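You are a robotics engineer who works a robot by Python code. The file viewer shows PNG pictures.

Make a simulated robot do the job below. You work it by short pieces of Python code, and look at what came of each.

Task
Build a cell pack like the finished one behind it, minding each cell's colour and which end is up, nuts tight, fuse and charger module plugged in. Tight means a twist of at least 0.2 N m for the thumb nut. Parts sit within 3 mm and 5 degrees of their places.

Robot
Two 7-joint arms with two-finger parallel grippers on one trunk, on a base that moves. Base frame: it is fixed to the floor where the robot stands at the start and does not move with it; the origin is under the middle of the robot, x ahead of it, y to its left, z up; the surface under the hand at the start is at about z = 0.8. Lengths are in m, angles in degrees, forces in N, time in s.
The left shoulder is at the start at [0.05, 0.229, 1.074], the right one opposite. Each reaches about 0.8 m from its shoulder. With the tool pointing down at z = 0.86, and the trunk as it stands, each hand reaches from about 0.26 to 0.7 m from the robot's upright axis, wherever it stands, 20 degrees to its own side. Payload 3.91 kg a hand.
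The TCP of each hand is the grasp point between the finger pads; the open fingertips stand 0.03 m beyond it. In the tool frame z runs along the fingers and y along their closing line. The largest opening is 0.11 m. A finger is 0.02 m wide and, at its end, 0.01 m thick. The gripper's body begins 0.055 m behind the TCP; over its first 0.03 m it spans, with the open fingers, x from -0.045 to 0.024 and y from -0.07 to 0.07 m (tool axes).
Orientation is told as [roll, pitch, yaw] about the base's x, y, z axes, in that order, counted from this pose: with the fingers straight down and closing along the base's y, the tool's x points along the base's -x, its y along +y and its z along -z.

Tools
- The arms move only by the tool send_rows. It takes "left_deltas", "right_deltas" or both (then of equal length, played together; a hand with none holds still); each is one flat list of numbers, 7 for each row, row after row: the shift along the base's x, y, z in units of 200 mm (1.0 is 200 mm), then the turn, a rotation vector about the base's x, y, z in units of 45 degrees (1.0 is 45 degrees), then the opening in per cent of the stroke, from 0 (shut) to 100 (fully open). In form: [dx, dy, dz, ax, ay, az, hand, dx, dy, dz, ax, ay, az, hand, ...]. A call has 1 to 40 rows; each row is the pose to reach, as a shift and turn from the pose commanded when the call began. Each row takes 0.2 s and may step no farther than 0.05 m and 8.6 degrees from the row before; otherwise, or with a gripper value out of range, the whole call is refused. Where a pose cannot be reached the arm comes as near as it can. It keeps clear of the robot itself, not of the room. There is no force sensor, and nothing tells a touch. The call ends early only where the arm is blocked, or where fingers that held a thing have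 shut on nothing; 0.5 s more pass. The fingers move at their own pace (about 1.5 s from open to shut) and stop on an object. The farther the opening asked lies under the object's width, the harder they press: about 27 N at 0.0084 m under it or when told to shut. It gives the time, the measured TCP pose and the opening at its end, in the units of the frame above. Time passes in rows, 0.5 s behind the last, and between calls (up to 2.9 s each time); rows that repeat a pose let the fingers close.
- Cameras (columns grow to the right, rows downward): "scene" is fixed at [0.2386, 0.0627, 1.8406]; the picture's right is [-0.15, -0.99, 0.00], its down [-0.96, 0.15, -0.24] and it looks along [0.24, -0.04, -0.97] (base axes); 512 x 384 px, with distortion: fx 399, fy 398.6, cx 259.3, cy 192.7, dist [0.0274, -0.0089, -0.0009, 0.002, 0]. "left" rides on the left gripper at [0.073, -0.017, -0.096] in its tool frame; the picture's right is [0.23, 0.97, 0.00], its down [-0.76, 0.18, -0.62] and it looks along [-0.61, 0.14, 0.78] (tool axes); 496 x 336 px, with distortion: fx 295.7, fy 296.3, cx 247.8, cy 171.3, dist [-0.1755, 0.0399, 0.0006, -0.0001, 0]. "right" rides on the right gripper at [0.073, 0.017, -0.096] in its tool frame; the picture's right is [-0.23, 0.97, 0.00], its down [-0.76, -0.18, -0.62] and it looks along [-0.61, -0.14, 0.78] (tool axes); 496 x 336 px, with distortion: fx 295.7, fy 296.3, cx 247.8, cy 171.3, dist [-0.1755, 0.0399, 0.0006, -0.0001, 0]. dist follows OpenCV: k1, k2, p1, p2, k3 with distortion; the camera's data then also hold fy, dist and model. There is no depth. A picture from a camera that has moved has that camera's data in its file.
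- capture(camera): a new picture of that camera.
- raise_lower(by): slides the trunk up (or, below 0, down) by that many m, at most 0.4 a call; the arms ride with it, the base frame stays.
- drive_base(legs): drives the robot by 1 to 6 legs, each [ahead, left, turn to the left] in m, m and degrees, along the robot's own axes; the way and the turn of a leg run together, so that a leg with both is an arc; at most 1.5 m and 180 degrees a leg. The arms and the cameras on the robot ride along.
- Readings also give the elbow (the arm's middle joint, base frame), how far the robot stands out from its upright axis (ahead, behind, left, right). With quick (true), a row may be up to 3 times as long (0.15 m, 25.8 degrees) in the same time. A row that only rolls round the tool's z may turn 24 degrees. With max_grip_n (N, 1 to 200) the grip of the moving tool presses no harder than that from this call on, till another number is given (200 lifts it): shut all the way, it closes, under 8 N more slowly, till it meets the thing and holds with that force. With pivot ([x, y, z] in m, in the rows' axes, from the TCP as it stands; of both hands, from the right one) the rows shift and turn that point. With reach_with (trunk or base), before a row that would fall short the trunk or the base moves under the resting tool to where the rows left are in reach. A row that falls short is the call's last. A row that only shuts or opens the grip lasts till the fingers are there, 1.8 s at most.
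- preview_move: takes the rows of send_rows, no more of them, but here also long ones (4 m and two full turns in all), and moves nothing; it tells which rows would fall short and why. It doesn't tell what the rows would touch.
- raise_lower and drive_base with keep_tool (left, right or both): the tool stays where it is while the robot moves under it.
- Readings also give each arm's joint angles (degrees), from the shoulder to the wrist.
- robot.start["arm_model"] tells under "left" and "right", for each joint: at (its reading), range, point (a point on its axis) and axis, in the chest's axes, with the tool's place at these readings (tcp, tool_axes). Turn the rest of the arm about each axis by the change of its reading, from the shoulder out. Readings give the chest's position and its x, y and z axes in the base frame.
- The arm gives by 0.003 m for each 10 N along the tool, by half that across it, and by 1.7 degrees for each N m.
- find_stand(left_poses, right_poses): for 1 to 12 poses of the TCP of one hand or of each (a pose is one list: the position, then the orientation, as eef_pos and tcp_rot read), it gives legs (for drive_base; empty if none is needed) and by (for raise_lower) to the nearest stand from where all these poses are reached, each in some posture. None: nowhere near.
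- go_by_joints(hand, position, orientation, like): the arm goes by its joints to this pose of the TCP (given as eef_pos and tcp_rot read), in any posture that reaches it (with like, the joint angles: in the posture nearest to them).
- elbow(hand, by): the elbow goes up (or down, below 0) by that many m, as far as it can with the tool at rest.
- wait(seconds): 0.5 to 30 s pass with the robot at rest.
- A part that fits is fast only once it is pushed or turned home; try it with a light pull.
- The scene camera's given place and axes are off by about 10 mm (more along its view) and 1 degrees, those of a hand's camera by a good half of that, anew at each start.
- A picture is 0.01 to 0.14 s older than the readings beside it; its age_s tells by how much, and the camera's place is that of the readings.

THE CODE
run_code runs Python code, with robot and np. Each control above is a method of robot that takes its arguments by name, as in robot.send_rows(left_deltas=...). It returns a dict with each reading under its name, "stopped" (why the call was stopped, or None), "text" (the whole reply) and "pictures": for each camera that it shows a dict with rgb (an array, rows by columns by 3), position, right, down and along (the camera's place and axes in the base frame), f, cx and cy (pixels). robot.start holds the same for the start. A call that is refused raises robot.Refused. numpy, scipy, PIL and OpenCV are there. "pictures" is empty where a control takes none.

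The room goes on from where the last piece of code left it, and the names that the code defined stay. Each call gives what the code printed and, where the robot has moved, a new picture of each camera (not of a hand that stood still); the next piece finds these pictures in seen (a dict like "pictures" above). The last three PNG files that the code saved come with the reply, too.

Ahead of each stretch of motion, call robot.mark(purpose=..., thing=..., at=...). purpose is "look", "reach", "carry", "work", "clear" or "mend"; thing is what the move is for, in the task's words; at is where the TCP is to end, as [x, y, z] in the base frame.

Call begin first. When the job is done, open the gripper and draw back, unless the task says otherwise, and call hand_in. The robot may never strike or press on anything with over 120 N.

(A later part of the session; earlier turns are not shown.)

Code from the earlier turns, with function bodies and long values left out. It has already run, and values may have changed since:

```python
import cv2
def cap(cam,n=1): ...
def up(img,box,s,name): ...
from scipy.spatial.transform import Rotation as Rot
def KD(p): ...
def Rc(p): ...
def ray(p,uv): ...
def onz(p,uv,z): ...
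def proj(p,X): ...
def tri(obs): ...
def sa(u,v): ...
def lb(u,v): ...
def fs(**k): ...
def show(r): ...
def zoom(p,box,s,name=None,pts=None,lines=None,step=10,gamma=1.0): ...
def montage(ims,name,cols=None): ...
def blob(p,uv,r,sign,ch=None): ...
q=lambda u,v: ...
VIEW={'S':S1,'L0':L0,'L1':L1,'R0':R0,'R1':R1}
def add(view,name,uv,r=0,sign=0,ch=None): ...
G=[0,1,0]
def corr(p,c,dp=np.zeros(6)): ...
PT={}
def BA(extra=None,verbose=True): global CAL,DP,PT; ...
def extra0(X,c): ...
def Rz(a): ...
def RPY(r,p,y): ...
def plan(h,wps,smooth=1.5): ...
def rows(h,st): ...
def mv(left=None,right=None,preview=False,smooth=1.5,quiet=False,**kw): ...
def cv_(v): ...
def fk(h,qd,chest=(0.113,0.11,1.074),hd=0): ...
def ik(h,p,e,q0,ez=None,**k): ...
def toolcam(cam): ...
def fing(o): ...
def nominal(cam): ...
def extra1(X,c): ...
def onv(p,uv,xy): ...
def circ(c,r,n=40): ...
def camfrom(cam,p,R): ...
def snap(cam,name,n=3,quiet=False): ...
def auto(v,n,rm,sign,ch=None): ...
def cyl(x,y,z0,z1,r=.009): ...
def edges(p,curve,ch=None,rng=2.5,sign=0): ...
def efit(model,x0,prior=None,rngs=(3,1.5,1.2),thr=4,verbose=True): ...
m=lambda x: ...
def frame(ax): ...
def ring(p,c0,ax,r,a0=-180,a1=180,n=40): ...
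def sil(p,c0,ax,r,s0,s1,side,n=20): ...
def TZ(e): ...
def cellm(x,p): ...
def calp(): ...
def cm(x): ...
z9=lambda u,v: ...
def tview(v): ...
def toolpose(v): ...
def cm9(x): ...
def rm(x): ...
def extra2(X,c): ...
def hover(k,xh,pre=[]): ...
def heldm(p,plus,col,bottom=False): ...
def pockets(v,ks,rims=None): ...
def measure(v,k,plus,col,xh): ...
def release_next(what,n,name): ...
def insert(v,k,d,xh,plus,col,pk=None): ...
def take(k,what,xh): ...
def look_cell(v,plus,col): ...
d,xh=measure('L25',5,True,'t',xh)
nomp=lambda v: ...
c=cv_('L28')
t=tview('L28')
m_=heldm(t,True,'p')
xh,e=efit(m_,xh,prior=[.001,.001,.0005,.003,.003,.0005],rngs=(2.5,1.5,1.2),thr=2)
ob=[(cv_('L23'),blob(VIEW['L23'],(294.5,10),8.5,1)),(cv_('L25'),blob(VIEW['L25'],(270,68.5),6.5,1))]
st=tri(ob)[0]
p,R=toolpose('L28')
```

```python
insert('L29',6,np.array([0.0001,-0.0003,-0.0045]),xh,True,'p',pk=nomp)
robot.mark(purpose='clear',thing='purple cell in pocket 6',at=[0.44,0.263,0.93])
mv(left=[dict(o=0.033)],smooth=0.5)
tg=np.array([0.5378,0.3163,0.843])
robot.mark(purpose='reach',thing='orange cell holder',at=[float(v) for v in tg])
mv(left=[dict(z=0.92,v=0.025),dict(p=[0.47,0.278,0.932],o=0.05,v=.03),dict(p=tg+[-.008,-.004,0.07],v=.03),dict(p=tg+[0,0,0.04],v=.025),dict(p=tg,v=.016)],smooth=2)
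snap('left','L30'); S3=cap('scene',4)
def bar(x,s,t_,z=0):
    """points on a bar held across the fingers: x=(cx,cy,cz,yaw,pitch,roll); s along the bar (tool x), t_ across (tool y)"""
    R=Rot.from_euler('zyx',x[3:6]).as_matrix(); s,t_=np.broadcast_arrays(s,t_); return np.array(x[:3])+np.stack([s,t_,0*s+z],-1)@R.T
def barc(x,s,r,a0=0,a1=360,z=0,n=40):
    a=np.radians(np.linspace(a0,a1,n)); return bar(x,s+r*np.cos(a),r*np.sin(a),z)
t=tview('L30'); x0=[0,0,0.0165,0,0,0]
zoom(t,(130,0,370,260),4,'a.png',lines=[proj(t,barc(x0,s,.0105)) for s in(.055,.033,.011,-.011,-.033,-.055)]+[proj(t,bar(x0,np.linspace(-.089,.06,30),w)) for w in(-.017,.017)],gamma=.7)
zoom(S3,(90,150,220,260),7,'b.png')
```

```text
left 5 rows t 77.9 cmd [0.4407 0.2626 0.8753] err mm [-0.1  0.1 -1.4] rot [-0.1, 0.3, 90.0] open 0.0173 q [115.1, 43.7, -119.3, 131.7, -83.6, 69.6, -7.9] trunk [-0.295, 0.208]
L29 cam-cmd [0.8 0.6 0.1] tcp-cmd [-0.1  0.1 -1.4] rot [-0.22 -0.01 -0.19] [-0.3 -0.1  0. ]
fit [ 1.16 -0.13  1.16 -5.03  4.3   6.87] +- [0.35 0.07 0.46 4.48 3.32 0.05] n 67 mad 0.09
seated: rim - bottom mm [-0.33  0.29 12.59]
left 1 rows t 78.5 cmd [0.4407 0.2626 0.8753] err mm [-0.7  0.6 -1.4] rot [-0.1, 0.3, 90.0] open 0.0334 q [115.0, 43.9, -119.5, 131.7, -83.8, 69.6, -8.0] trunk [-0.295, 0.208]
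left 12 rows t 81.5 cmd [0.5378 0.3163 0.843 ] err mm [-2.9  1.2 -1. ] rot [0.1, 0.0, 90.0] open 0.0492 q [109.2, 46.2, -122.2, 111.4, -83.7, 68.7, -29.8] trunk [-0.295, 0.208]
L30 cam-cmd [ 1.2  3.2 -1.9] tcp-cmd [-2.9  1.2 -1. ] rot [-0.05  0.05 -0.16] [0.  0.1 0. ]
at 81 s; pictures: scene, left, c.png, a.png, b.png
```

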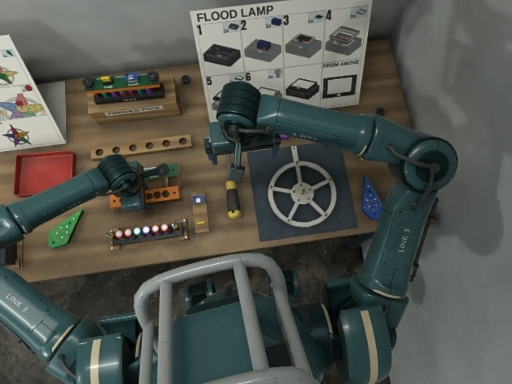

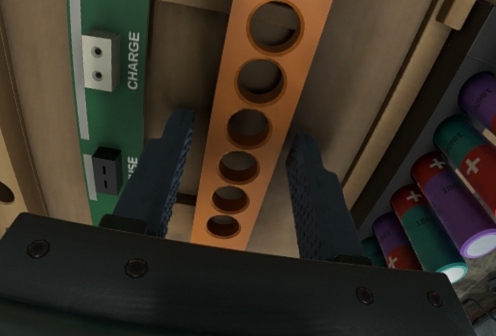

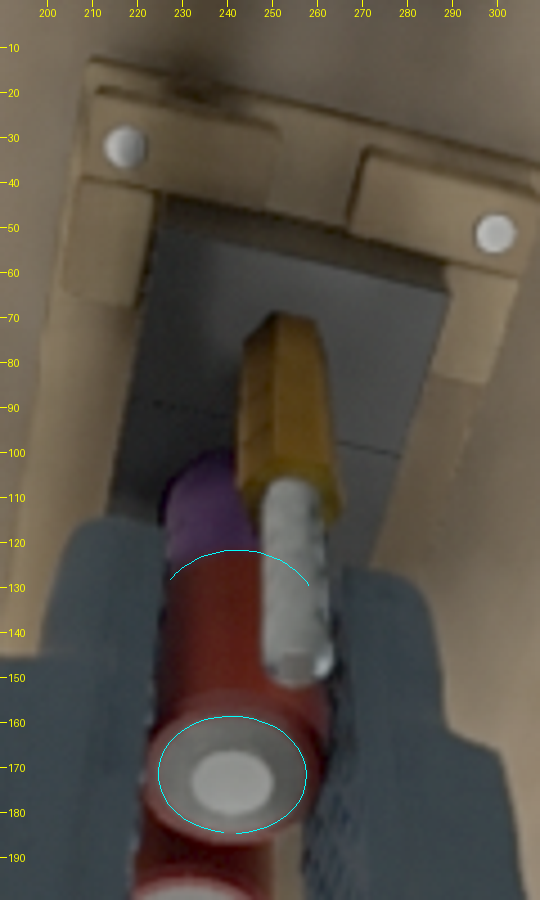

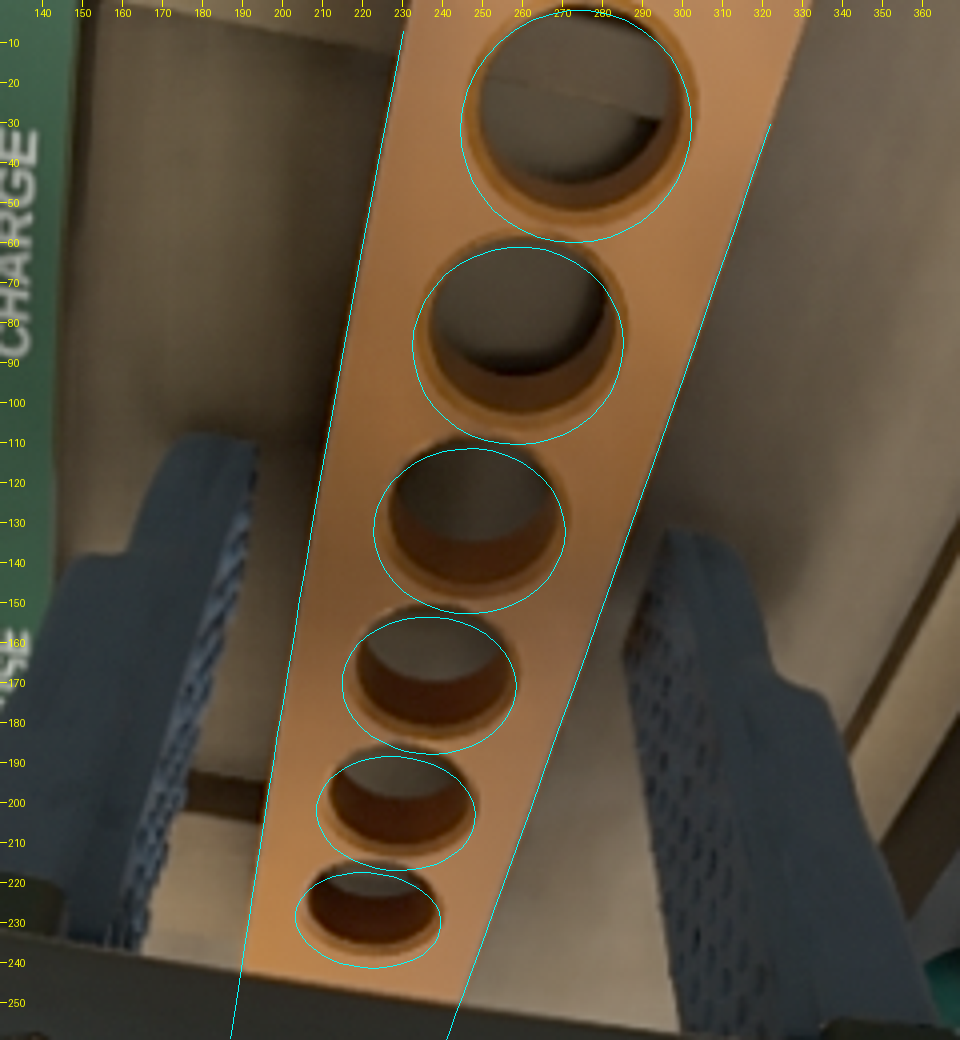

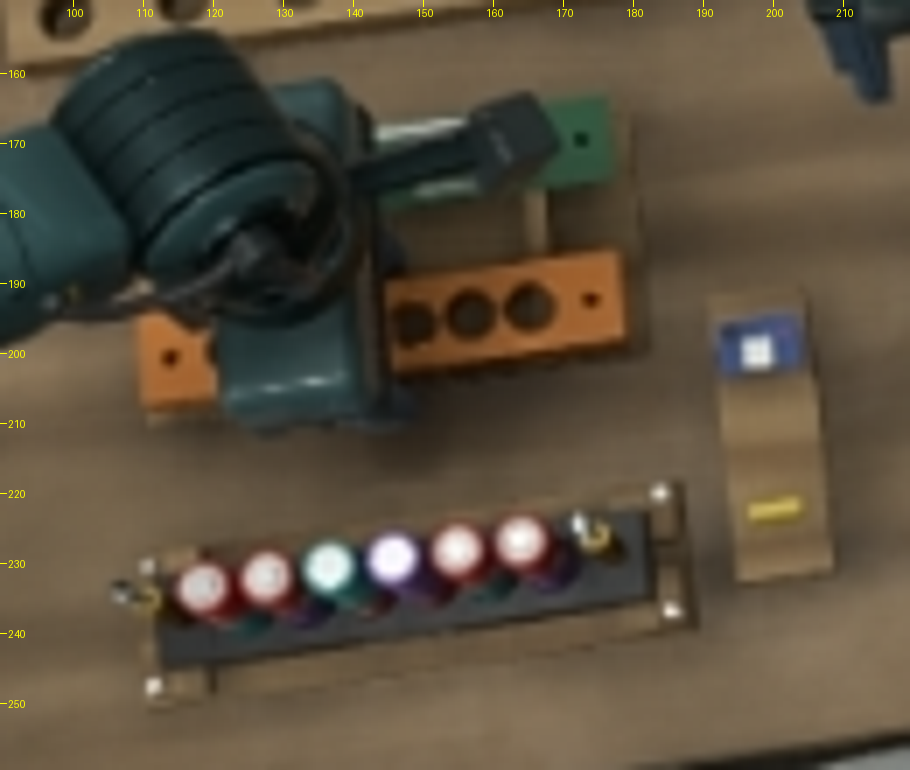

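```python
r=mv(left=[dict(o=0.0)],smooth=0.5); snap('left','L31',quiet=True)
def holdm(t):
    def m(x):
        o=[(t,proj(t,bar(x,np.linspace(.022,.062,20),w*x[6])),[1,0,-1],0) for w in(-1,1)]
        o+=[(t,proj(t,barc(x,s,x[7],-70,70)),[1,1,0],0) for s in(.033,.011,-.011,-.033,-.055)]
        o+=[(t,proj(t,barc(x,s,x[7],110,250)),[1,1,0],0) for s in(.055,.033,.011)]
        return o
    return m
t=tview('L31'); zoom(t,(170,0,350,260),4,'b.png',gamma=.7)
robot.mark(purpose='carry',thing='orange cell holder, onto the cells and studs',at=[0.4405,0.318,0.89])
tg=np.array([0.4408,0.3178,0.921])
mv(left=[dict(z=0.865,v=0.015),dict(p=[0.525,0.3165,0.925],v=.025),dict(p=[0.49,0.317,0.938],v=.025),dict(p=tg+[0.004,0,0.014],v=.025),dict(p=tg,v=.012)],smooth=2)
snap('left','L32',5); t=tview('L32'); zoom(t,(0,0,496,336),2.5,'a.png',gamma=.7,step=20); zoom(t,(170,0,350,260),4,'c.png',gamma=.7)
```

```text
left 1 rows t 82.2 cmd [0.5378 0.3163 0.843 ] err mm [-3.   0.9 -1. ] rot [0.1, 0.0, 89.9] open 0.0336 q [109.2, 46.2, -122.1, 111.5, -83.7, 68.7, -29.8] trunk [-0.295, 0.208]
left 11 rows t 84.8 cmd [0.4408 0.3178 0.921 ] err mm [-0.9  1.  -0.6] rot [0.1, 0.0, 90.0] open 0.0333 q [121.6, 57.5, -117.2, 133.2, -77.6, 79.0, -19.5] trunk [-0.295, 0.208]
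L32 cam-cmd [-0.2  1.4 -1.6] tcp-cmd [-0.9  1.  -0.6] rot [-0.07  0.11 -0.17] [0.  0.1 0. ]
at 85 s; pictures: scene, left, b.png, a.png, c.png
```

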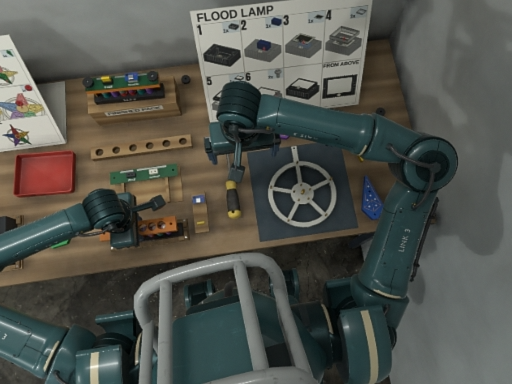

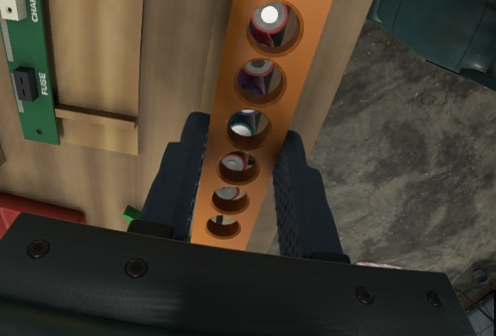

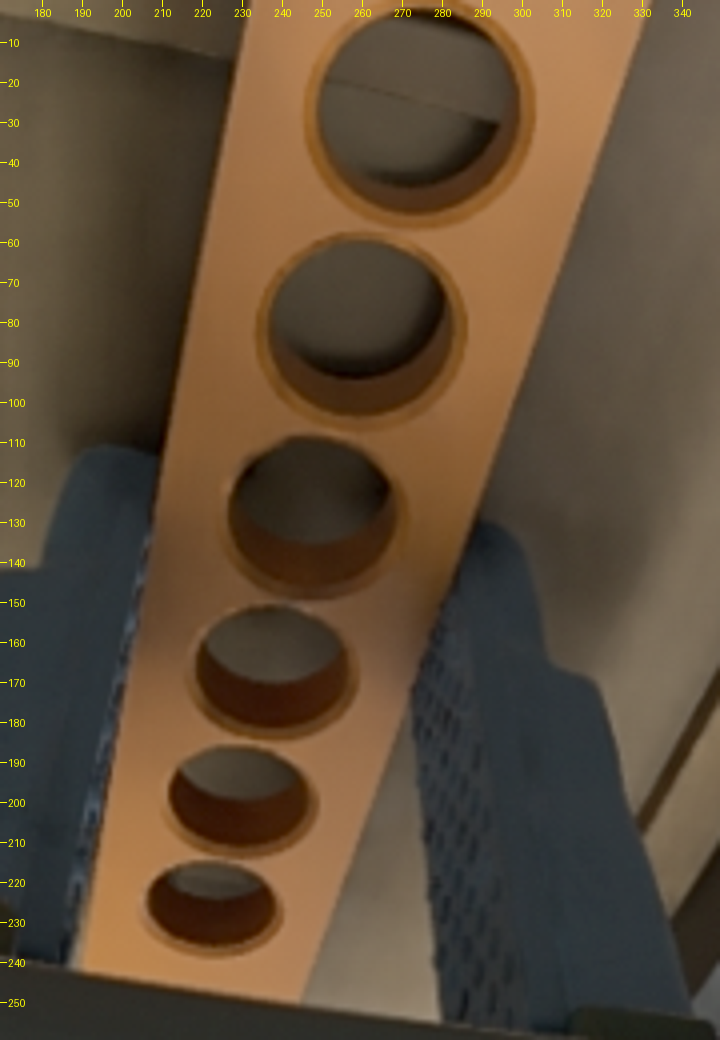

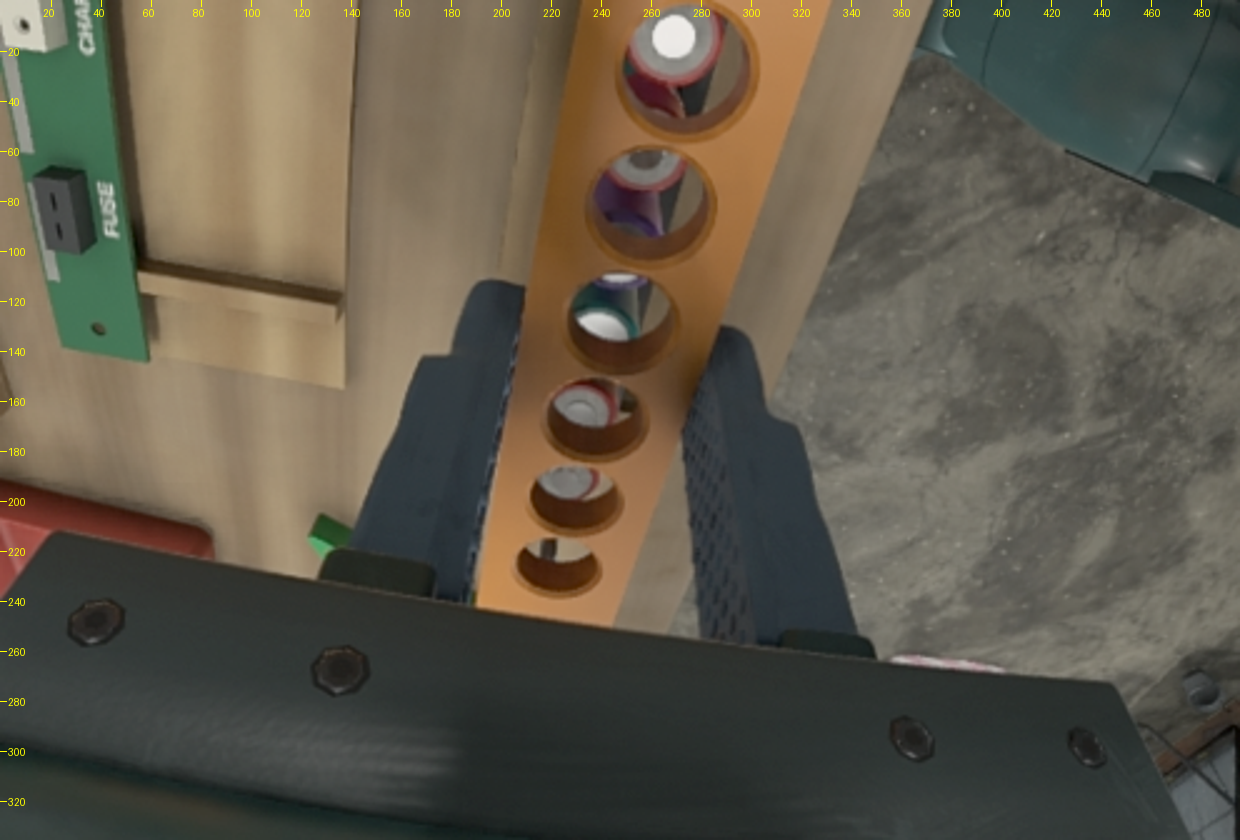

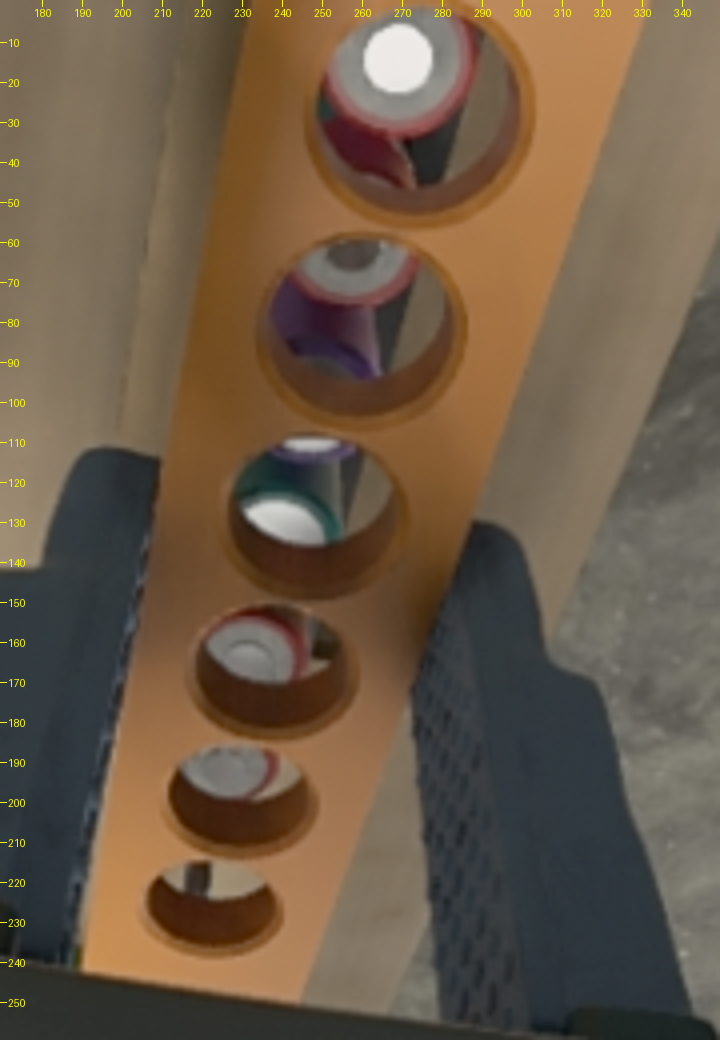

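```python
def holdm(t):
    def m(x):
        o=[(t,proj(t,bar(x,np.linspace(a,b,25),w*x[6])),[1,0,-1],0) for w in(-1,1) for a,b in((.022,.060),(-.07,-.02))]
        o+=[(t,proj(t,barc(x,s,x[7],-60,60)),[1,1,0],0) for s in(-.033,-.055)]
        o+=[(t,proj(t,barc(x,s,x[7],0,360)),[1,1,1],-1) for s in(.055,.033)]
        o+=[(t,proj(t,barc(x,s,x[7]-x[8],100,260,z=x[8])),[1,1,1],-1) for s in(.033,.011,-.011,-.033,-.055)]
        return [(a,b,c_,0) for a,b,c_,s in o]
    return m
m_=holdm(tview('L31'))
xo,e=efit(m_,[0.0018,0,0.0162,0,0,0,.017,.0105,.001],prior=[.003,.002,.002,.01,.01,.002,.0003,.0005,.0003],rngs=(1.2,.8,.8),thr=1.5)
c=cv_('L32'); p,R=toolpose('L32')
for s in(.078,0,-.078): print('hole',p+R@bar(xo,s,0,.012))
b6=blob(c,(269,14),11,1); print('cell6',onz(c,b6,.8745),'cell2',onz(c,(231.8,164),.8745),'cell5',onz(c,(257.2,60.8),.8745))
o_,d_=ray(c,(218.3,218)); print('studL',o_+d_*(0.3957-o_[1])/d_[1])
auto('L32','pcbL',.005,-1,G)
zoom(c,(170,0,350,260),4,'a.png',gamma=.7,lines=[a[1] for a in m_(xo)]+[(proj(c,circ([0.4405,0.3718-.022*i,.8735],.007)),(255,255,0)) for i in range(6)])
```

```text
fit [ 1.12  0.03 17.42  0.72  1.73 -0.71 17.07 10.63  1.27] +- [0.05 0.02 0.1  0.33 1.16 1.83 0.02 0.02 0.02] n 450 mad 0.11
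hole [0.4402 0.2394 0.8911]
hole [0.4404 0.3174 0.8909]
hole [0.4406 0.3954 0.8908]
cell6 [0.4407 0.2619 0.8745] cell2 [0.4408 0.3474 0.8745] cell5 [0.4408 0.284  0.8745]
studL [0.4412 0.3957 0.8745]
L32 pcbL px [-0.24 -1.03] mm [ 0.02 -1.03]
at 85 s; pictures: a.png
```

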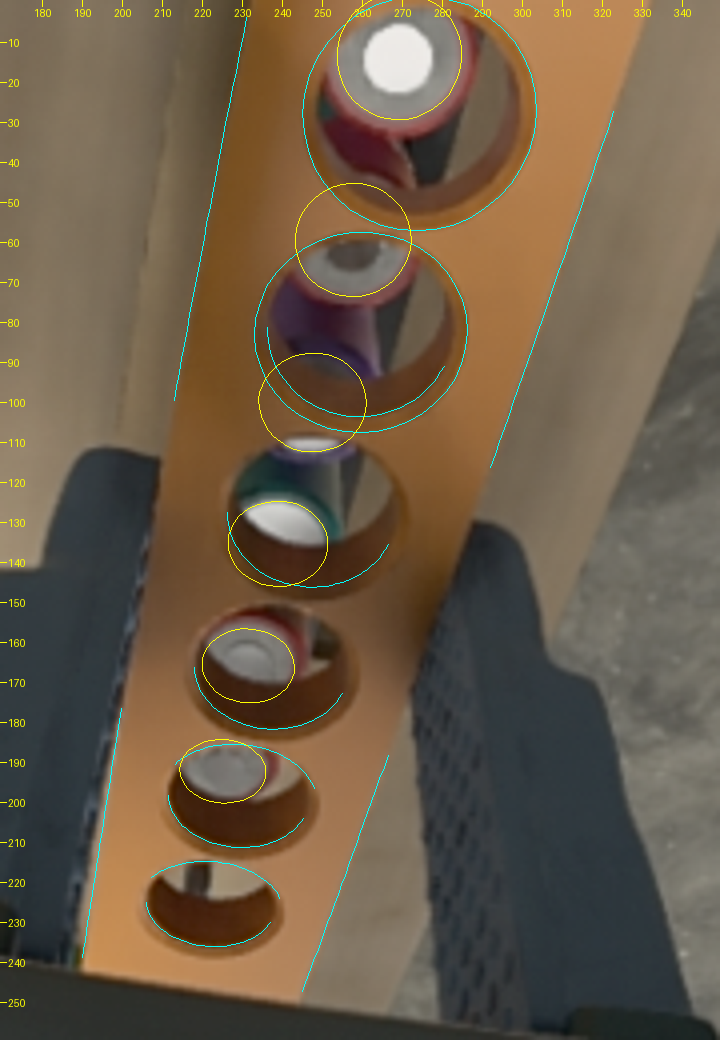

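```python
def zerr(v): 
    p=VIEW[v]; return ((p['raw'][0]+p['raw'][1])/2-p['cmd']['p'])
def chk_holder(v):
    snap('left',v); m_=holdm(tview(v)); x,e=efit(m_,xo,prior=[.003,.002,.003,.01,.03,.002,.0001,.0001,.0001],rngs=(2,1,.8),thr=1.5)
    p,R=toolpose(v); print('bottom',p+R@bar(x,0,0,.012),'err',zerr(v)*1e3); return x
mv(left=[dict(d=[0.0004,-0.0004,-0.002],n=1),dict(d=[0,0,-0.008],v=0.005)],smooth=1)
x=chk_holder('L33'); assert zerr('L33')[2]<0.001 and abs(x[4]-xo[4])<.01
mv(left=[dict(d=[0,0,-0.014],v=0.005)],smooth=1)
x=chk_holder('L34')
zoom(VIEW['L34'],(170,0,350,260),4,'a.png',gamma=.7)
```

```text
left 4 rows t 85.9 cmd [0.4412 0.3174 0.911 ] err mm [-1.3  0.3  0.9] rot [0.1, 0.0, 89.9] open 0.0333 q [120.3, 57.1, -117.8, 133.3, -79.3, 78.0, -19.1] trunk [-0.295, 0.208]
L33 cam-cmd [0.  1.5 0.2] tcp-cmd [-1.3  0.3  0.9] rot [-0.09  0.13 -0.19] [ 0.   0.1 -0.1]
fit [ 1.1   0.04 17.45  1.    1.34 -1.47 17.02 10.64  1.28] +- [0.05 0.02 0.11 0.35 1.2  1.84 0.03 0.02 0.02] n 450 mad 0.13
bottom [0.4407 0.3168 0.8819] err [-0.6413  0.9061  0.5653]
left 4 rows t 87.1 cmd [0.4412 0.3174 0.897 ] err mm [-0.9  1.1 -1.8] rot [0.1, 0.1, 89.9] open 0.0333 q [119.3, 56.6, -120.3, 133.5, -81.9, 75.6, -18.6] trunk [-0.295, 0.208]
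L34 cam-cmd [-0.7  0.8 -1.5] tcp-cmd [-0.9  1.1 -1.8] rot [-0.04  0.05 -0.25] [-0.1  0.1 -0.1]
fit [ 1.1   0.04 17.46  0.92  0.98 -1.09 17.02 10.64  1.29] +- [0.05 0.02 0.11 0.36 1.22 1.84 0.03 0.02 0.02] n 450 mad 0.12
bottom [0.4406 0.3168 0.8665] err [-0.7813  0.9549 -1.6672]
at 87 s; pictures: scene, left, a.png
```

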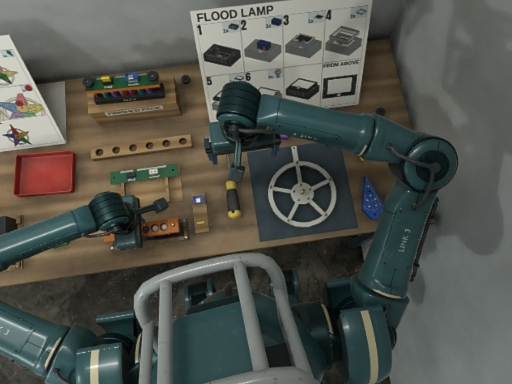

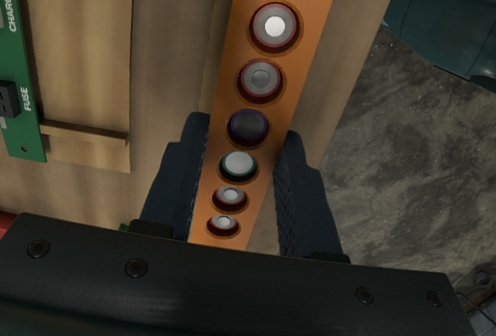

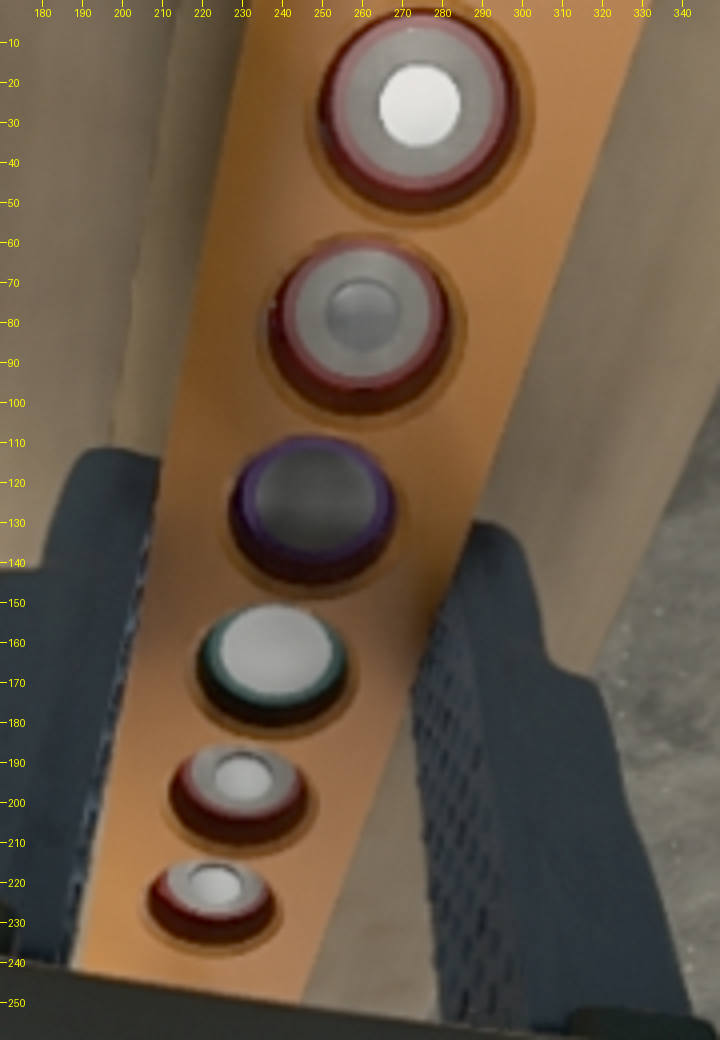

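```python
mv(left=[dict(d=[0,0,-0.007],v=0.004)],smooth=1)
x=chk_holder('L35')
def topsm(t):
    return lambda x:[(t,proj(t,barc(xo,s+x[1],x[3],0,360,z=x[0])+[0,x[2],0]),[0,1,1],1) for s in(.055,.033,-.033,-.055)]
for v,z0 in(('L34',.004),('L35',.0)):
    xt,e=efit(topsm(tview(v)),[z0,0,0,.007],rngs=(3,1.5,1))
zoom(VIEW['L35'],(170,0,350,260),4,'a.png',gamma=.7,lines=[a[1] for a in topsm(tview('L35'))(xt)])
```

```text
left 3 rows t 87.9 cmd [0.4412 0.3174 0.89  ] err mm [-0.   0.4 -0.2] rot [0.0, 0.0, 89.9] open 0.0333 q [118.5, 56.5, -120.7, 133.5, -82.9, 75.1, -18.3] trunk [-0.295, 0.208]
L35 cam-cmd [-0.   1.4  1.4] tcp-cmd [-0.   0.4 -0.2] rot [-0.01 -0.01 -0.3 ] [ 0.   0.  -0.1]
fit [ 1.07 -0.02 17.49  2.06  2.46 -0.37 17.04 10.62  1.33] +- [0.06 0.02 0.11 0.37 1.58 1.86 0.03 0.02 0.02] n 450 mad 0.24
bottom [0.4412 0.3168 0.8609] err [-0.0014  0.8885  0.5944]
fit [ 2.02  0.78 -0.09  7.33] +- [0.1  0.05 0.04 0.03] n 80 mad 0.41
fit [-2.73  1.23 -0.87  6.62] +- [0.1  0.06 0.03 0.03] n 105 mad 0.50
at 88 s; pictures: scene, left, a.png
```

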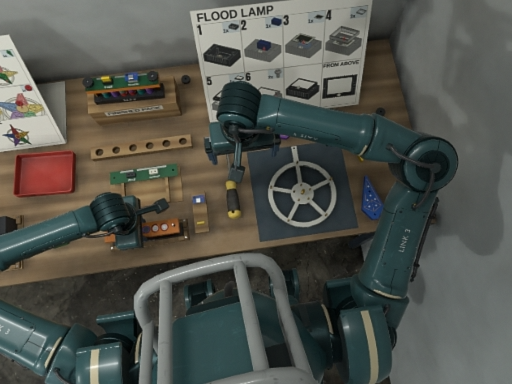

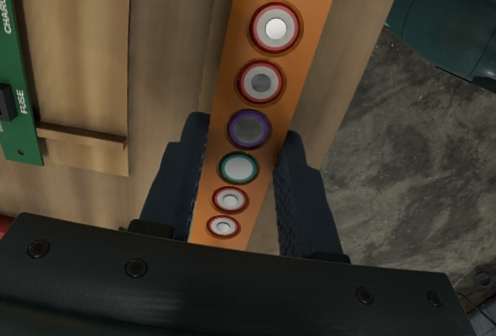

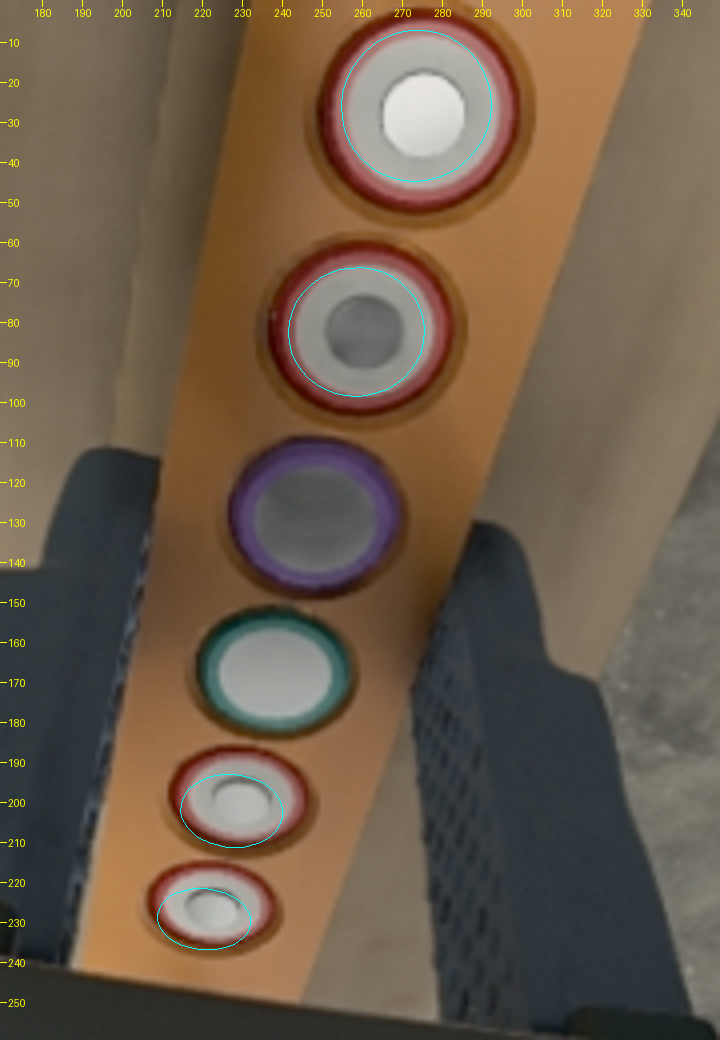

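```python
robot.mark(purpose='clear',thing='orange cell holder',at=[0.441,0.317,0.925])
mv(left=[dict(o=0.05)],smooth=0.5)
tg=np.array([0.6040,0.3153,0.8385])
robot.mark(purpose='reach',thing='green board',at=[float(v) for v in tg])
mv(left=[dict(z=0.918,v=0.022),dict(p=[0.47,0.317,0.93],v=.03),dict(p=tg+[-.02,0,0.07],v=.035),dict(p=tg+[0,0,0.035],v=.025),dict(p=tg,v=.015)],smooth=2)
snap('left','L36',4); t=tview('L36'); x0=[0,0,0.022,0,0,0]
zoom(t,(170,0,350,260),4,'a.png',lines=[proj(t,bar(x0,np.linspace(-.089,.06,30),w)) for w in(-.017,.017)]+[proj(t,barc(x0,-.078,.0025))],gamma=.7)
```

```text
left 1 rows t 88.7 cmd [0.4412 0.3174 0.89  ] err mm [ 0.7  0.3 -1.5] rot [0.1, 0.0, 89.9] open 0.0504 q [118.3, 56.4, -120.8, 133.3, -83.2, 74.9, -18.3] trunk [-0.295, 0.208]
left 12 rows t 91.5 cmd [0.604  0.3153 0.8385] err mm [-0.1  1.   0.1] rot [0.0, 0.0, 89.9] open 0.0504 q [104.7, 39.0, -119.5, 94.2, -79.4, 69.5, -39.9] trunk [-0.295, 0.208]
L36 cam-cmd [ 3.1  2.5 -1.2] tcp-cmd [-0.1  1.   0.1] rot [ 0.08  0.01 -0.26] [ 0.   0.  -0.1]
at 92 s; pictures: scene, left, a.png
```

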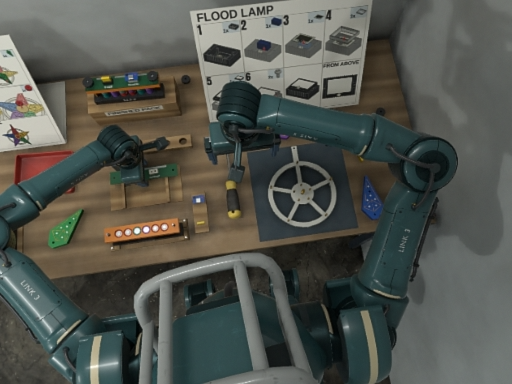

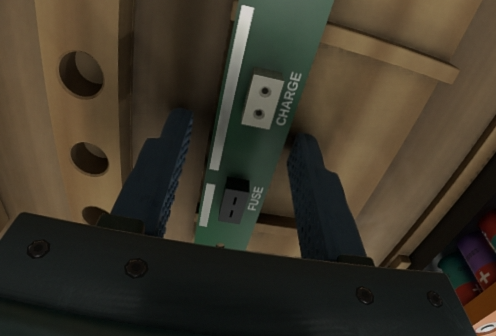

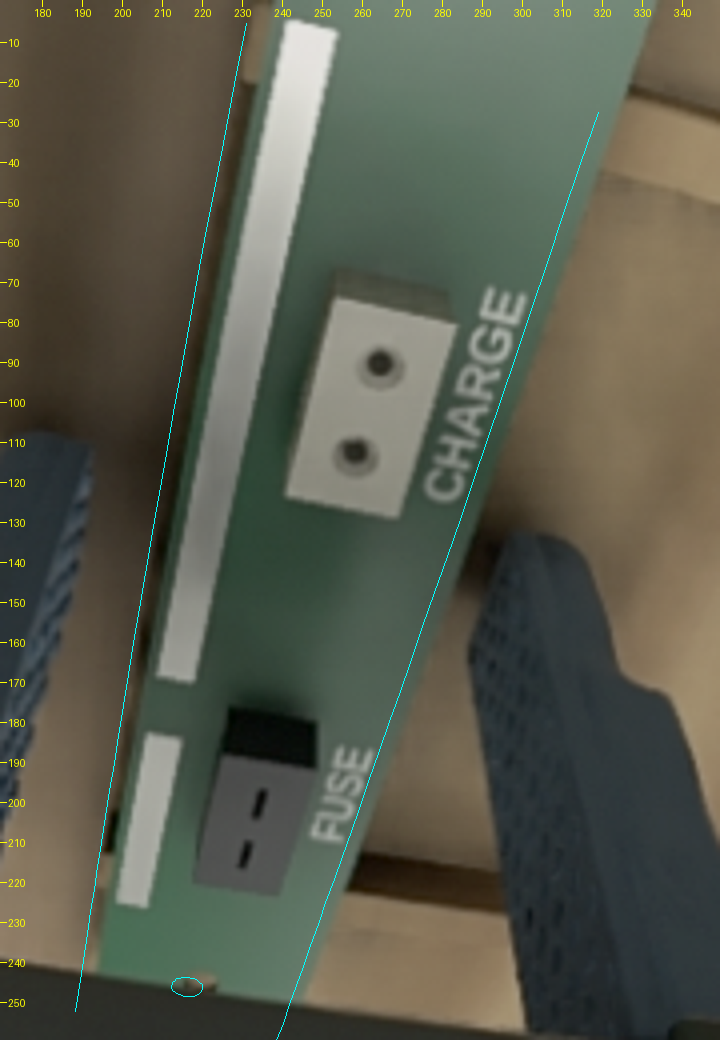

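```python
c=cv_('L36'); zc=lambda u,v:(170+(u+.5)/4-.5,(v+.5)/4-.5)
for n,uv,z in[('s1a',(286,18),.8156),('s1b',(338,31),.8156),('s1c',(156,677),.8156),('s1d',(195,683),.8156),('s2a',(146,731),.8156),('s2d',(148,908),.8156),('ch1',(335,296),.8236),('ch3',(398,518),.8236),('h1',(380,368),.8236),('h2',(355,457),.8236),('f1',(221,754),.8256),('f3',(279,897),.8256),('fs1',(260,803),.8256),('fs2',(244,855),.8256)]:
    print(n,onz(c,zc(*uv),z))
PC=np.array([0.6034,0.3162,0.8156])
def rect(x0,x1,y0,y1,z,n=10,m=.0008):
    a=np.linspace(x0+m,x1-m,n); b=np.linspace(y0+m,y1-m,n); o=np.ones(n)
    return [np.stack([a,o*y0,o*z],1),np.stack([o*x1,b,o*z],1),np.stack([a[::-1],o*y1,o*z],1),np.stack([o*x0,b[::-1],o*z],1)]
def pcbparts(g):
    return dict(s1=rect(g[0],g[1],g[2],g[3],0),s2=rect(g[0],g[1],g[4],g[5],0),ch=rect(g[6]-g[7],g[6]+g[7],g[8]-g[9],g[8]+g[9],g[10]),fu=rect(g[11]-g[12],g[11]+g[12],g[13]-g[14],g[13]+g[14],g[15]),
      hl=[circ([0,.078,0],g[16])],hr=[circ([0,-.078,0],g[16])],el=[rect(-.017,.017,-g[17],g[17],0)[2]],er=[rect(-.017,.017,-g[17],g[17],0)[0]])
g0=np.array([.0105,.0155,-.0595,.017,.026,.060,0,.006,-.0225,.011,.008,0,.006,.036,.012,.010,.0025,.089])
ims=[]
for v in('L15','L4','L27','L24','L30','L36'):
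    c=cv_(v); ims.append(zoom(c,(0,0,496,270),1.4,step=0,lines=[proj(c,PC+l) for k,L in pcbparts(g0).items() for l in L],gamma=.7))
montage(ims,'a.png',2)
```

```text
s1a [0.6183 0.2552 0.8156]
s1b [0.6134 0.2553 0.8156]
s1c [0.6184 0.3335 0.8156]
s1d [0.6134 0.3334 0.8156]
s2a [0.6185 0.3427 0.8156]
s2d [0.6136 0.3775 0.8156]
ch1 [0.6085 0.2778 0.8236]
ch3 [0.5963 0.3001 0.8236]
h1 [0.6024 0.284  0.8236]
h2 [0.6025 0.2941 0.8236]
f1 [0.6091 0.3356 0.8256]
f3 [0.5969 0.3594 0.8256]
fs1 [0.6028 0.3426 0.8256]
fs2 [0.6031 0.3524 0.8256]
at 92 s; pictures: a.png
```

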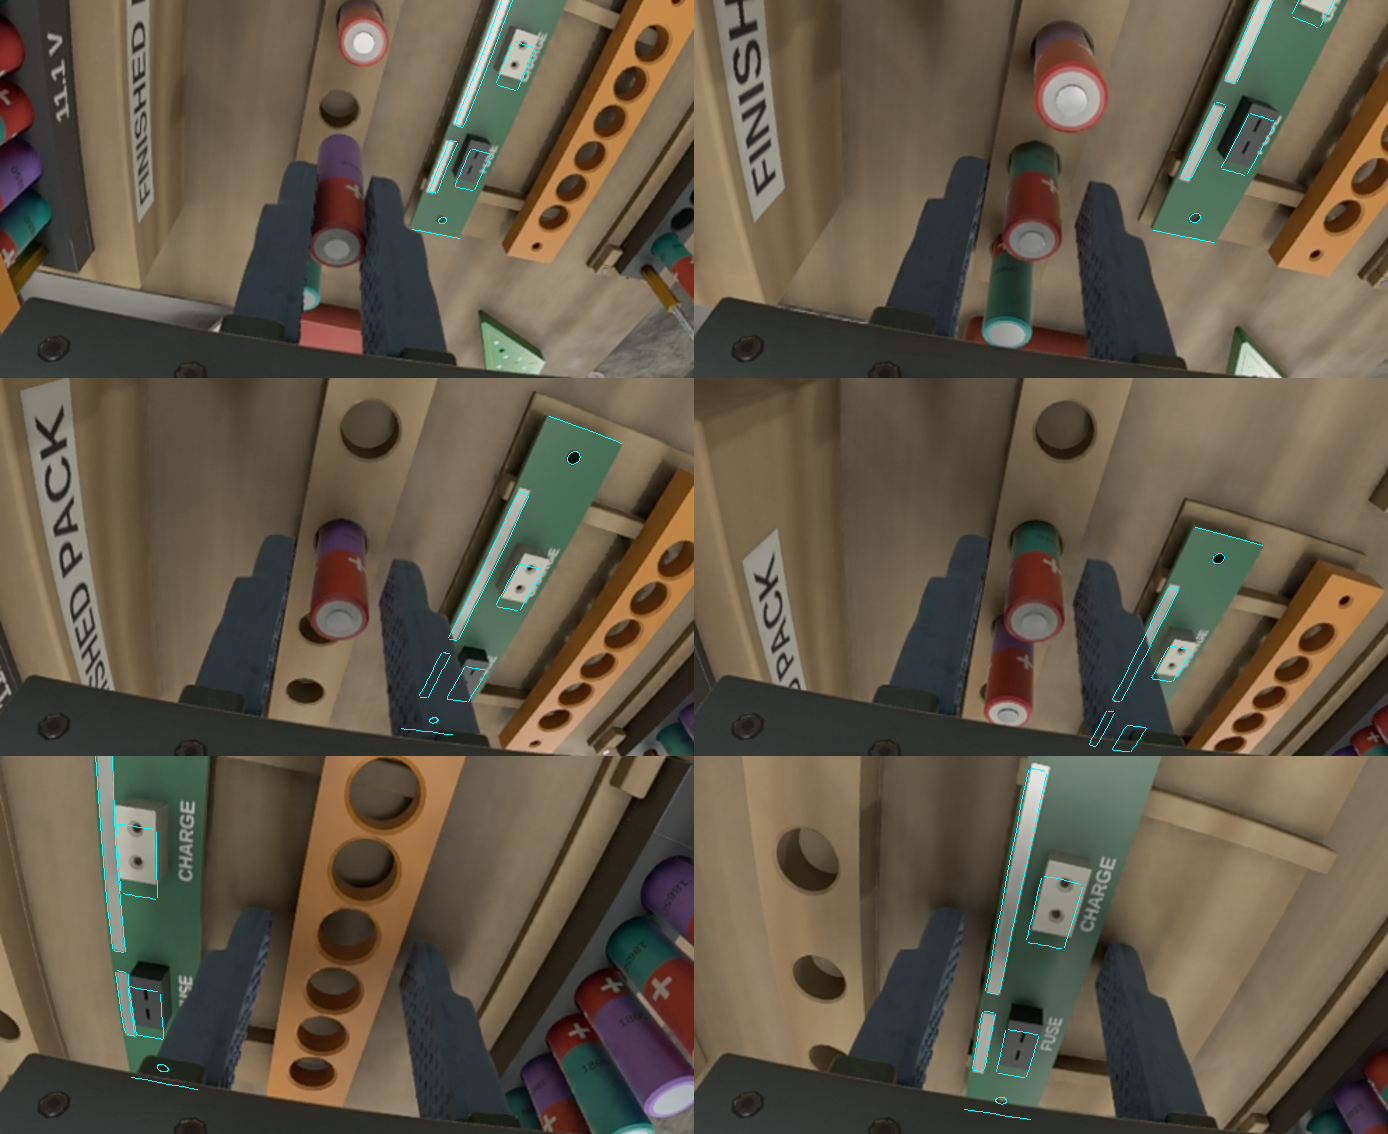

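```python
g0=np.array([.0105,.0155,-.061,.017,.026,.061,0,.006,-.0275,.011,.008,0,.006,.031,.012,.010,.0025,.089])
use={'L15':dict(s1=[1,2,3],s2=[0,1,2,3],ch=[1,2],hl=[0],el=[0],fu=[1,2]),'L4':dict(s1=[1,2,3],s2=[0,1,2,3],hl=[0],el=[0],fu=[0,1,2]),'L27':dict(s1=[0,1,2,3],ch=[0,1,2],hr=[0],er=[0]),
'L30':dict(s1=[2],s2=[0,2],ch=[0,2,3],fu=[0]),'L36':dict(s1=[0,1,2,3],s2=[0,1,2,3],ch=[0,1,2,3],fu=[0,1,2,3])}
CV={v:cv_(v) for v in use}
def pm(x):
    P_=pcbparts(x[:18]); o=[]
    for k,v in enumerate(use):
        d=x[18+4*k:22+4*k]; R=Rot.from_rotvec([0,0,d[3]]).as_matrix()
        for n,ii in use[v].items():
            for i in ii: o.append((CV[v],proj(CV[v],PC+d[:3]+P_[n][i]@R.T),None,0))
    return o
xg,e=efit(pm,np.r_[g0,np.zeros(20)],prior=np.r_[[.002]*18,[.001,.001,.001,.002]*5],rngs=(2.5,1.2,1),thr=3)
g=xg[:18]
for v in('L36','L30','L27'):
    k=list(use).index(v); d=xg[18+4*k:22+4*k]; c=CV[v]
    for y in(-.005,.005):
        uv=proj(c,PC+d[:3]+[g[6],g[8]+y,g[10]-.0012])[0]; print(v,'pinhole',(onz(c,blob(c,uv,4.2,-1),PC[2]+d[2]+g[10]-.0012)-PC-d[:3])*1e3)
    if v!='L27':
        for y in(-.005,.005):
            uv=proj(c,PC+d[:3]+[g[11],g[13]+y,g[15]])[0]; print(v,'slot',(onz(c,blob(c,uv,6,-1),PC[2]+d[2]+g[15])-PC-d[:3])*1e3)
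montage([zoom(VIEW['L36'],(230,60,300,135),8,gamma=.7),zoom(VIEW['L36'],(200,165,270,240),8,gamma=.5),zoom(VIEW['L4'],(365,55,435,130),8,gamma=.5),zoom(VIEW['L18'],(405,0,475,75),8,gamma=.5)],'a.png',2)
```

```text
fit [ 10.75  15.51 -61.04  17.21  26.96  61.27  -0.19   6.08 -27.83  11.09   9.32  -0.13   6.05  32.11  12.07   9.41   2.75  88.93   1.14  -0.54  -0.36  -2.58
  -0.69   0.56  -1.09  -2.13  -0.02  -0.06  -0.5   -2.24   0.1   -0.19  -0.47  -0.66  -0.55   0.19  -0.37  -2.53] +- [0.06 0.06 0.07 0.08 0.08 0.07 0.08 0.03 0.1  0.03 0.16 0.08 0.04 0.09 0.03 0.1  0.02 0.06 0.13 0.15 0.27 0.8  0.15 0.12 0.22 1.05 0.13 0.05 0.2  1.11 0.17
 0.12 0.15 1.8  0.06 0.09 0.11 0.6 ] n 641 mad 0.09
L36 pinhole [ -0.3189 -32.8021   8.118 ]
L36 pinhole [ -0.235  -22.7853   8.118 ]
L36 slot [-0.0765 27.2509  9.405 ]
L36 slot [-0.0416 36.852   9.405 ]
L30 pinhole [ -0.2619 -32.7705   8.118 ]
L30 pinhole [ -0.19   -22.7044   8.118 ]
L30 slot [-0.1989 27.3767  9.405 ]
L30 slot [-0.2037 36.7804  9.405 ]
L27 pinhole [ -0.4809 -32.6589   8.118 ]
L27 pinhole [ -0.4629 -22.5802   8.118 ]
at 92 s; pictures: a.png
```

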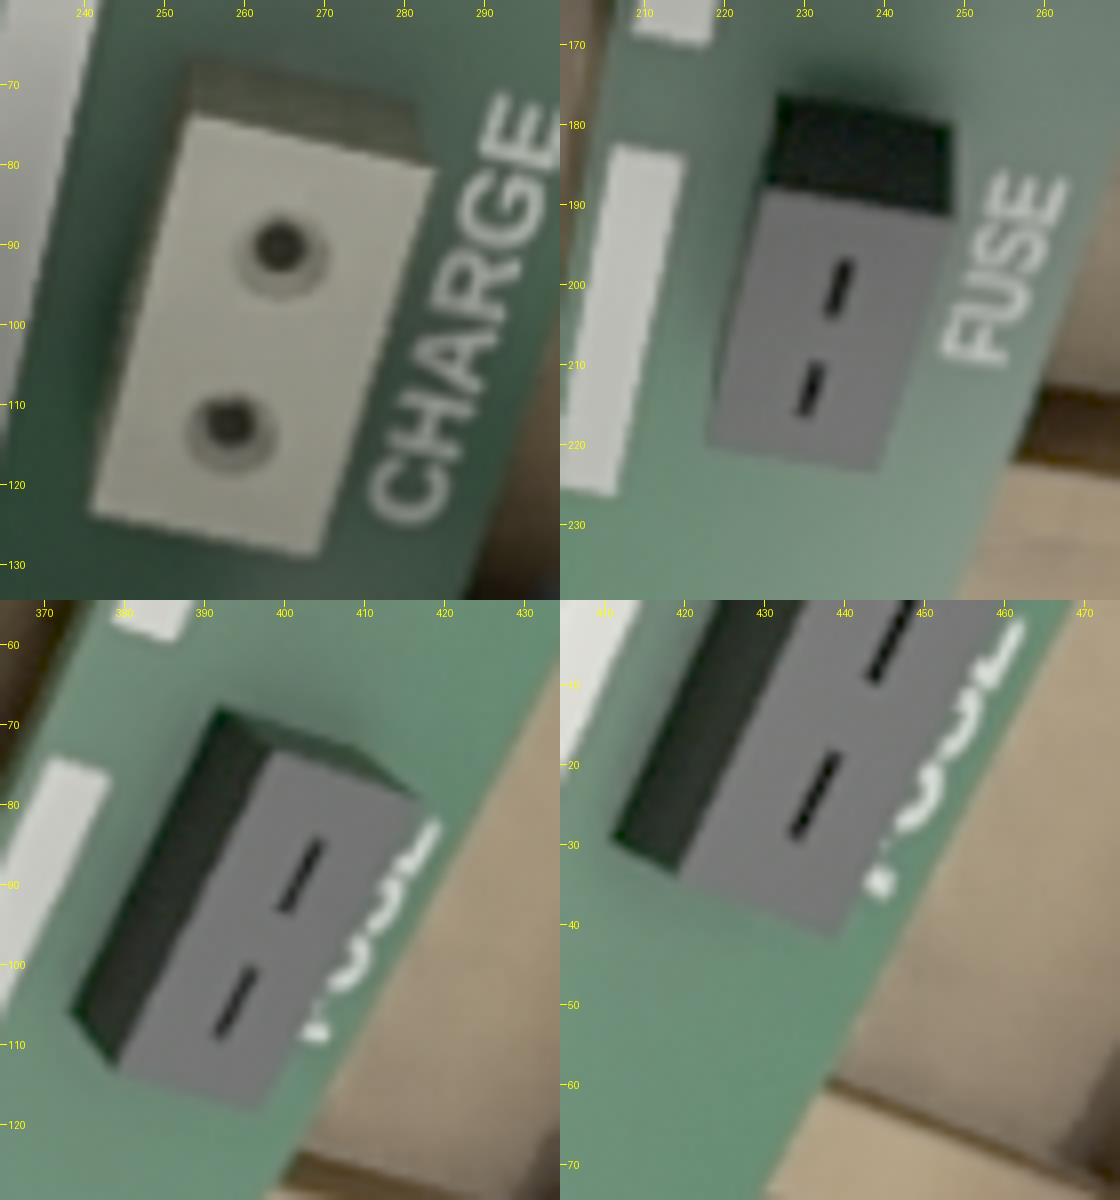

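```python
r=mv(left=[dict(o=0.0)],smooth=0.5); snap('left','L37',quiet=True); assert 0.031<r['left_opening']<0.0355
B2T=np.array([[0,-1,0],[-1,0,0],[0,0,-1.]])   # board axes -> tool axes at yaw 90
def pcbT(x,P_): return np.array(x[:3])+np.atleast_2d(P_)@B2T.T@Rot.from_euler('zyx',x[3:6]).as_matrix().T
def pcbm(t):
    P_=pcbparts(g); return lambda x:[(t,proj(t,pcbT(x,l)),None,0) for n in('s1','s2','ch','fu') for l in P_[n]]
m_=pcbm(tview('L37')); xb,e=efit(m_,[0.0003,0,0.023,0,0,0],prior=[.003,.002,.002,.01,.02,.01],rngs=(3,1.2,1),thr=3)
robot.mark(purpose='carry',thing='green board, onto the studs',at=[0.441,0.3166,0.898])
tg=np.array([0.4412,0.3174+xb[0]-0.0011,0.8935+xb[2]])
mv(left=[dict(z=0.86,v=0.014),dict(p=[0.585,0.3157,0.915],v=.025),dict(p=[0.53,0.316,0.935],v=.03),dict(p=tg+[0.004,0,0.014],v=.025),dict(p=tg,v=.012)],smooth=2)
def chk_pcb(v):
    snap('left',v,4); m_=pcbm(tview(v)); x,e=efit(m_,xb,prior=[.003,.002,.003,.01,.03,.01],rngs=(3,1.2,1),thr=3)
    p,R=toolpose(v); print('holes',p+pcbT(x,[[0,-.078,-.0016],[0,.078,-.0016]])@R.T,'err',zerr(v)*1e3)
    zoom(VIEW[v],(0,0,496,336),2.5,'a.png',gamma=.7,step=20,lines=[a[1] for a in m_(x)]); return x
xb=chk_pcb('L38')
def track(va,vb,X,half=9):
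    ca,cb=cv_(va),cv_(vb); s=0.0006; a=np.arange(-half*2,half*2+1)*s; U,V=np.meshgrid(a,a); W=np.stack([U.ravel(),V.ravel(),0*U.ravel()],1)+X
    def smp(c,d):
        uv=proj(c,W+np.r_[d,0]).astype(np.float32); w=cv2.remap(c['f32'].mean(2).astype(np.float32),uv[:,:1],uv[:,1:],cv2.INTER_CUBIC).ravel(); return (w-w.mean())/w.std()
    A=smp(ca,[0,0]); d=np.zeros(2)
    for it in range(12):
        B=smp(cb,d); J=np.stack([(smp(cb,d+e_)-smp(cb,d-e_))/.0008 for e_ in np.eye(2)*.0004],1); d+=np.linalg.lstsq(J,A-B,rcond=None)[0]
    return np.round(d*1e3,2),round(float((A*B).mean()),3)
c=cv_('L32'); LM=[onz(c,(137.5,154.5),.802),onz(c,(134,125),.814),onz(c,(85,214),.803)]
for X in LM: print(X,track('L32','L38',X),track('L32','L33',X),track('L32','L34',X))
```

```text
left 1 rows t 92.3 cmd [0.604  0.3153 0.8385] err mm [-0.1  0.9  0.1] rot [0.0, 0.0, 89.9] open 0.0333 q [104.7, 39.0, -119.5, 94.2, -79.4, 69.5, -39.9] trunk [-0.295, 0.208]
fit [-0.1  -0.07 22.99  1.15 -0.16  1.06] +- [0.06 0.02 0.09 0.53 1.34 3.11] n 158 mad 0.10
left 13 rows t 95.4 cmd [0.4412 0.3162 0.9165] err mm [-2.  -0.8 -0.6] rot [0.1, 0.0, 89.9] open 0.0332 q [121.8, 56.5, -118.4, 133.2, -78.1, 77.8, -19.1] trunk [-0.295, 0.208]
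L38 cam-cmd [-0.6  0.5 -0.9] tcp-cmd [-2.  -0.8 -0.6] rot [-0.01  0.16 -0.14] [ 0.   0.1 -0.1]
fit [-0.12 -0.08 23.02  1.14 -0.6   1.1 ] +- [0.05 0.02 0.09 0.53 1.33 3.14] n 158 mad 0.10
holes [[0.4402 0.2382 0.8914]
 [0.4407 0.3942 0.8915]] err [-1.298  -0.1396 -0.7192]
[0.5191 0.4097 0.802 ] (array([-0.39,  0.64]), 0.987) (array([-0.1 ,  0.16]), 0.984) (array([-0.17,  0.21]), 0.993)
[0.5184 0.3716 0.814 ] (array([-0.68,  0.51]), 0.988) (array([-0.3,  0.1]), 0.99) (array([-0.53, -0.17]), 0.984)
[0.5803 0.5042 0.803 ] (array([-0.31, -1.24]), 0.954) (array([ 0.57, -5.19]), 0.848) (array([-0.58, -1.48]), -0.351)
at 95 s; pictures: scene, left, a.png
```

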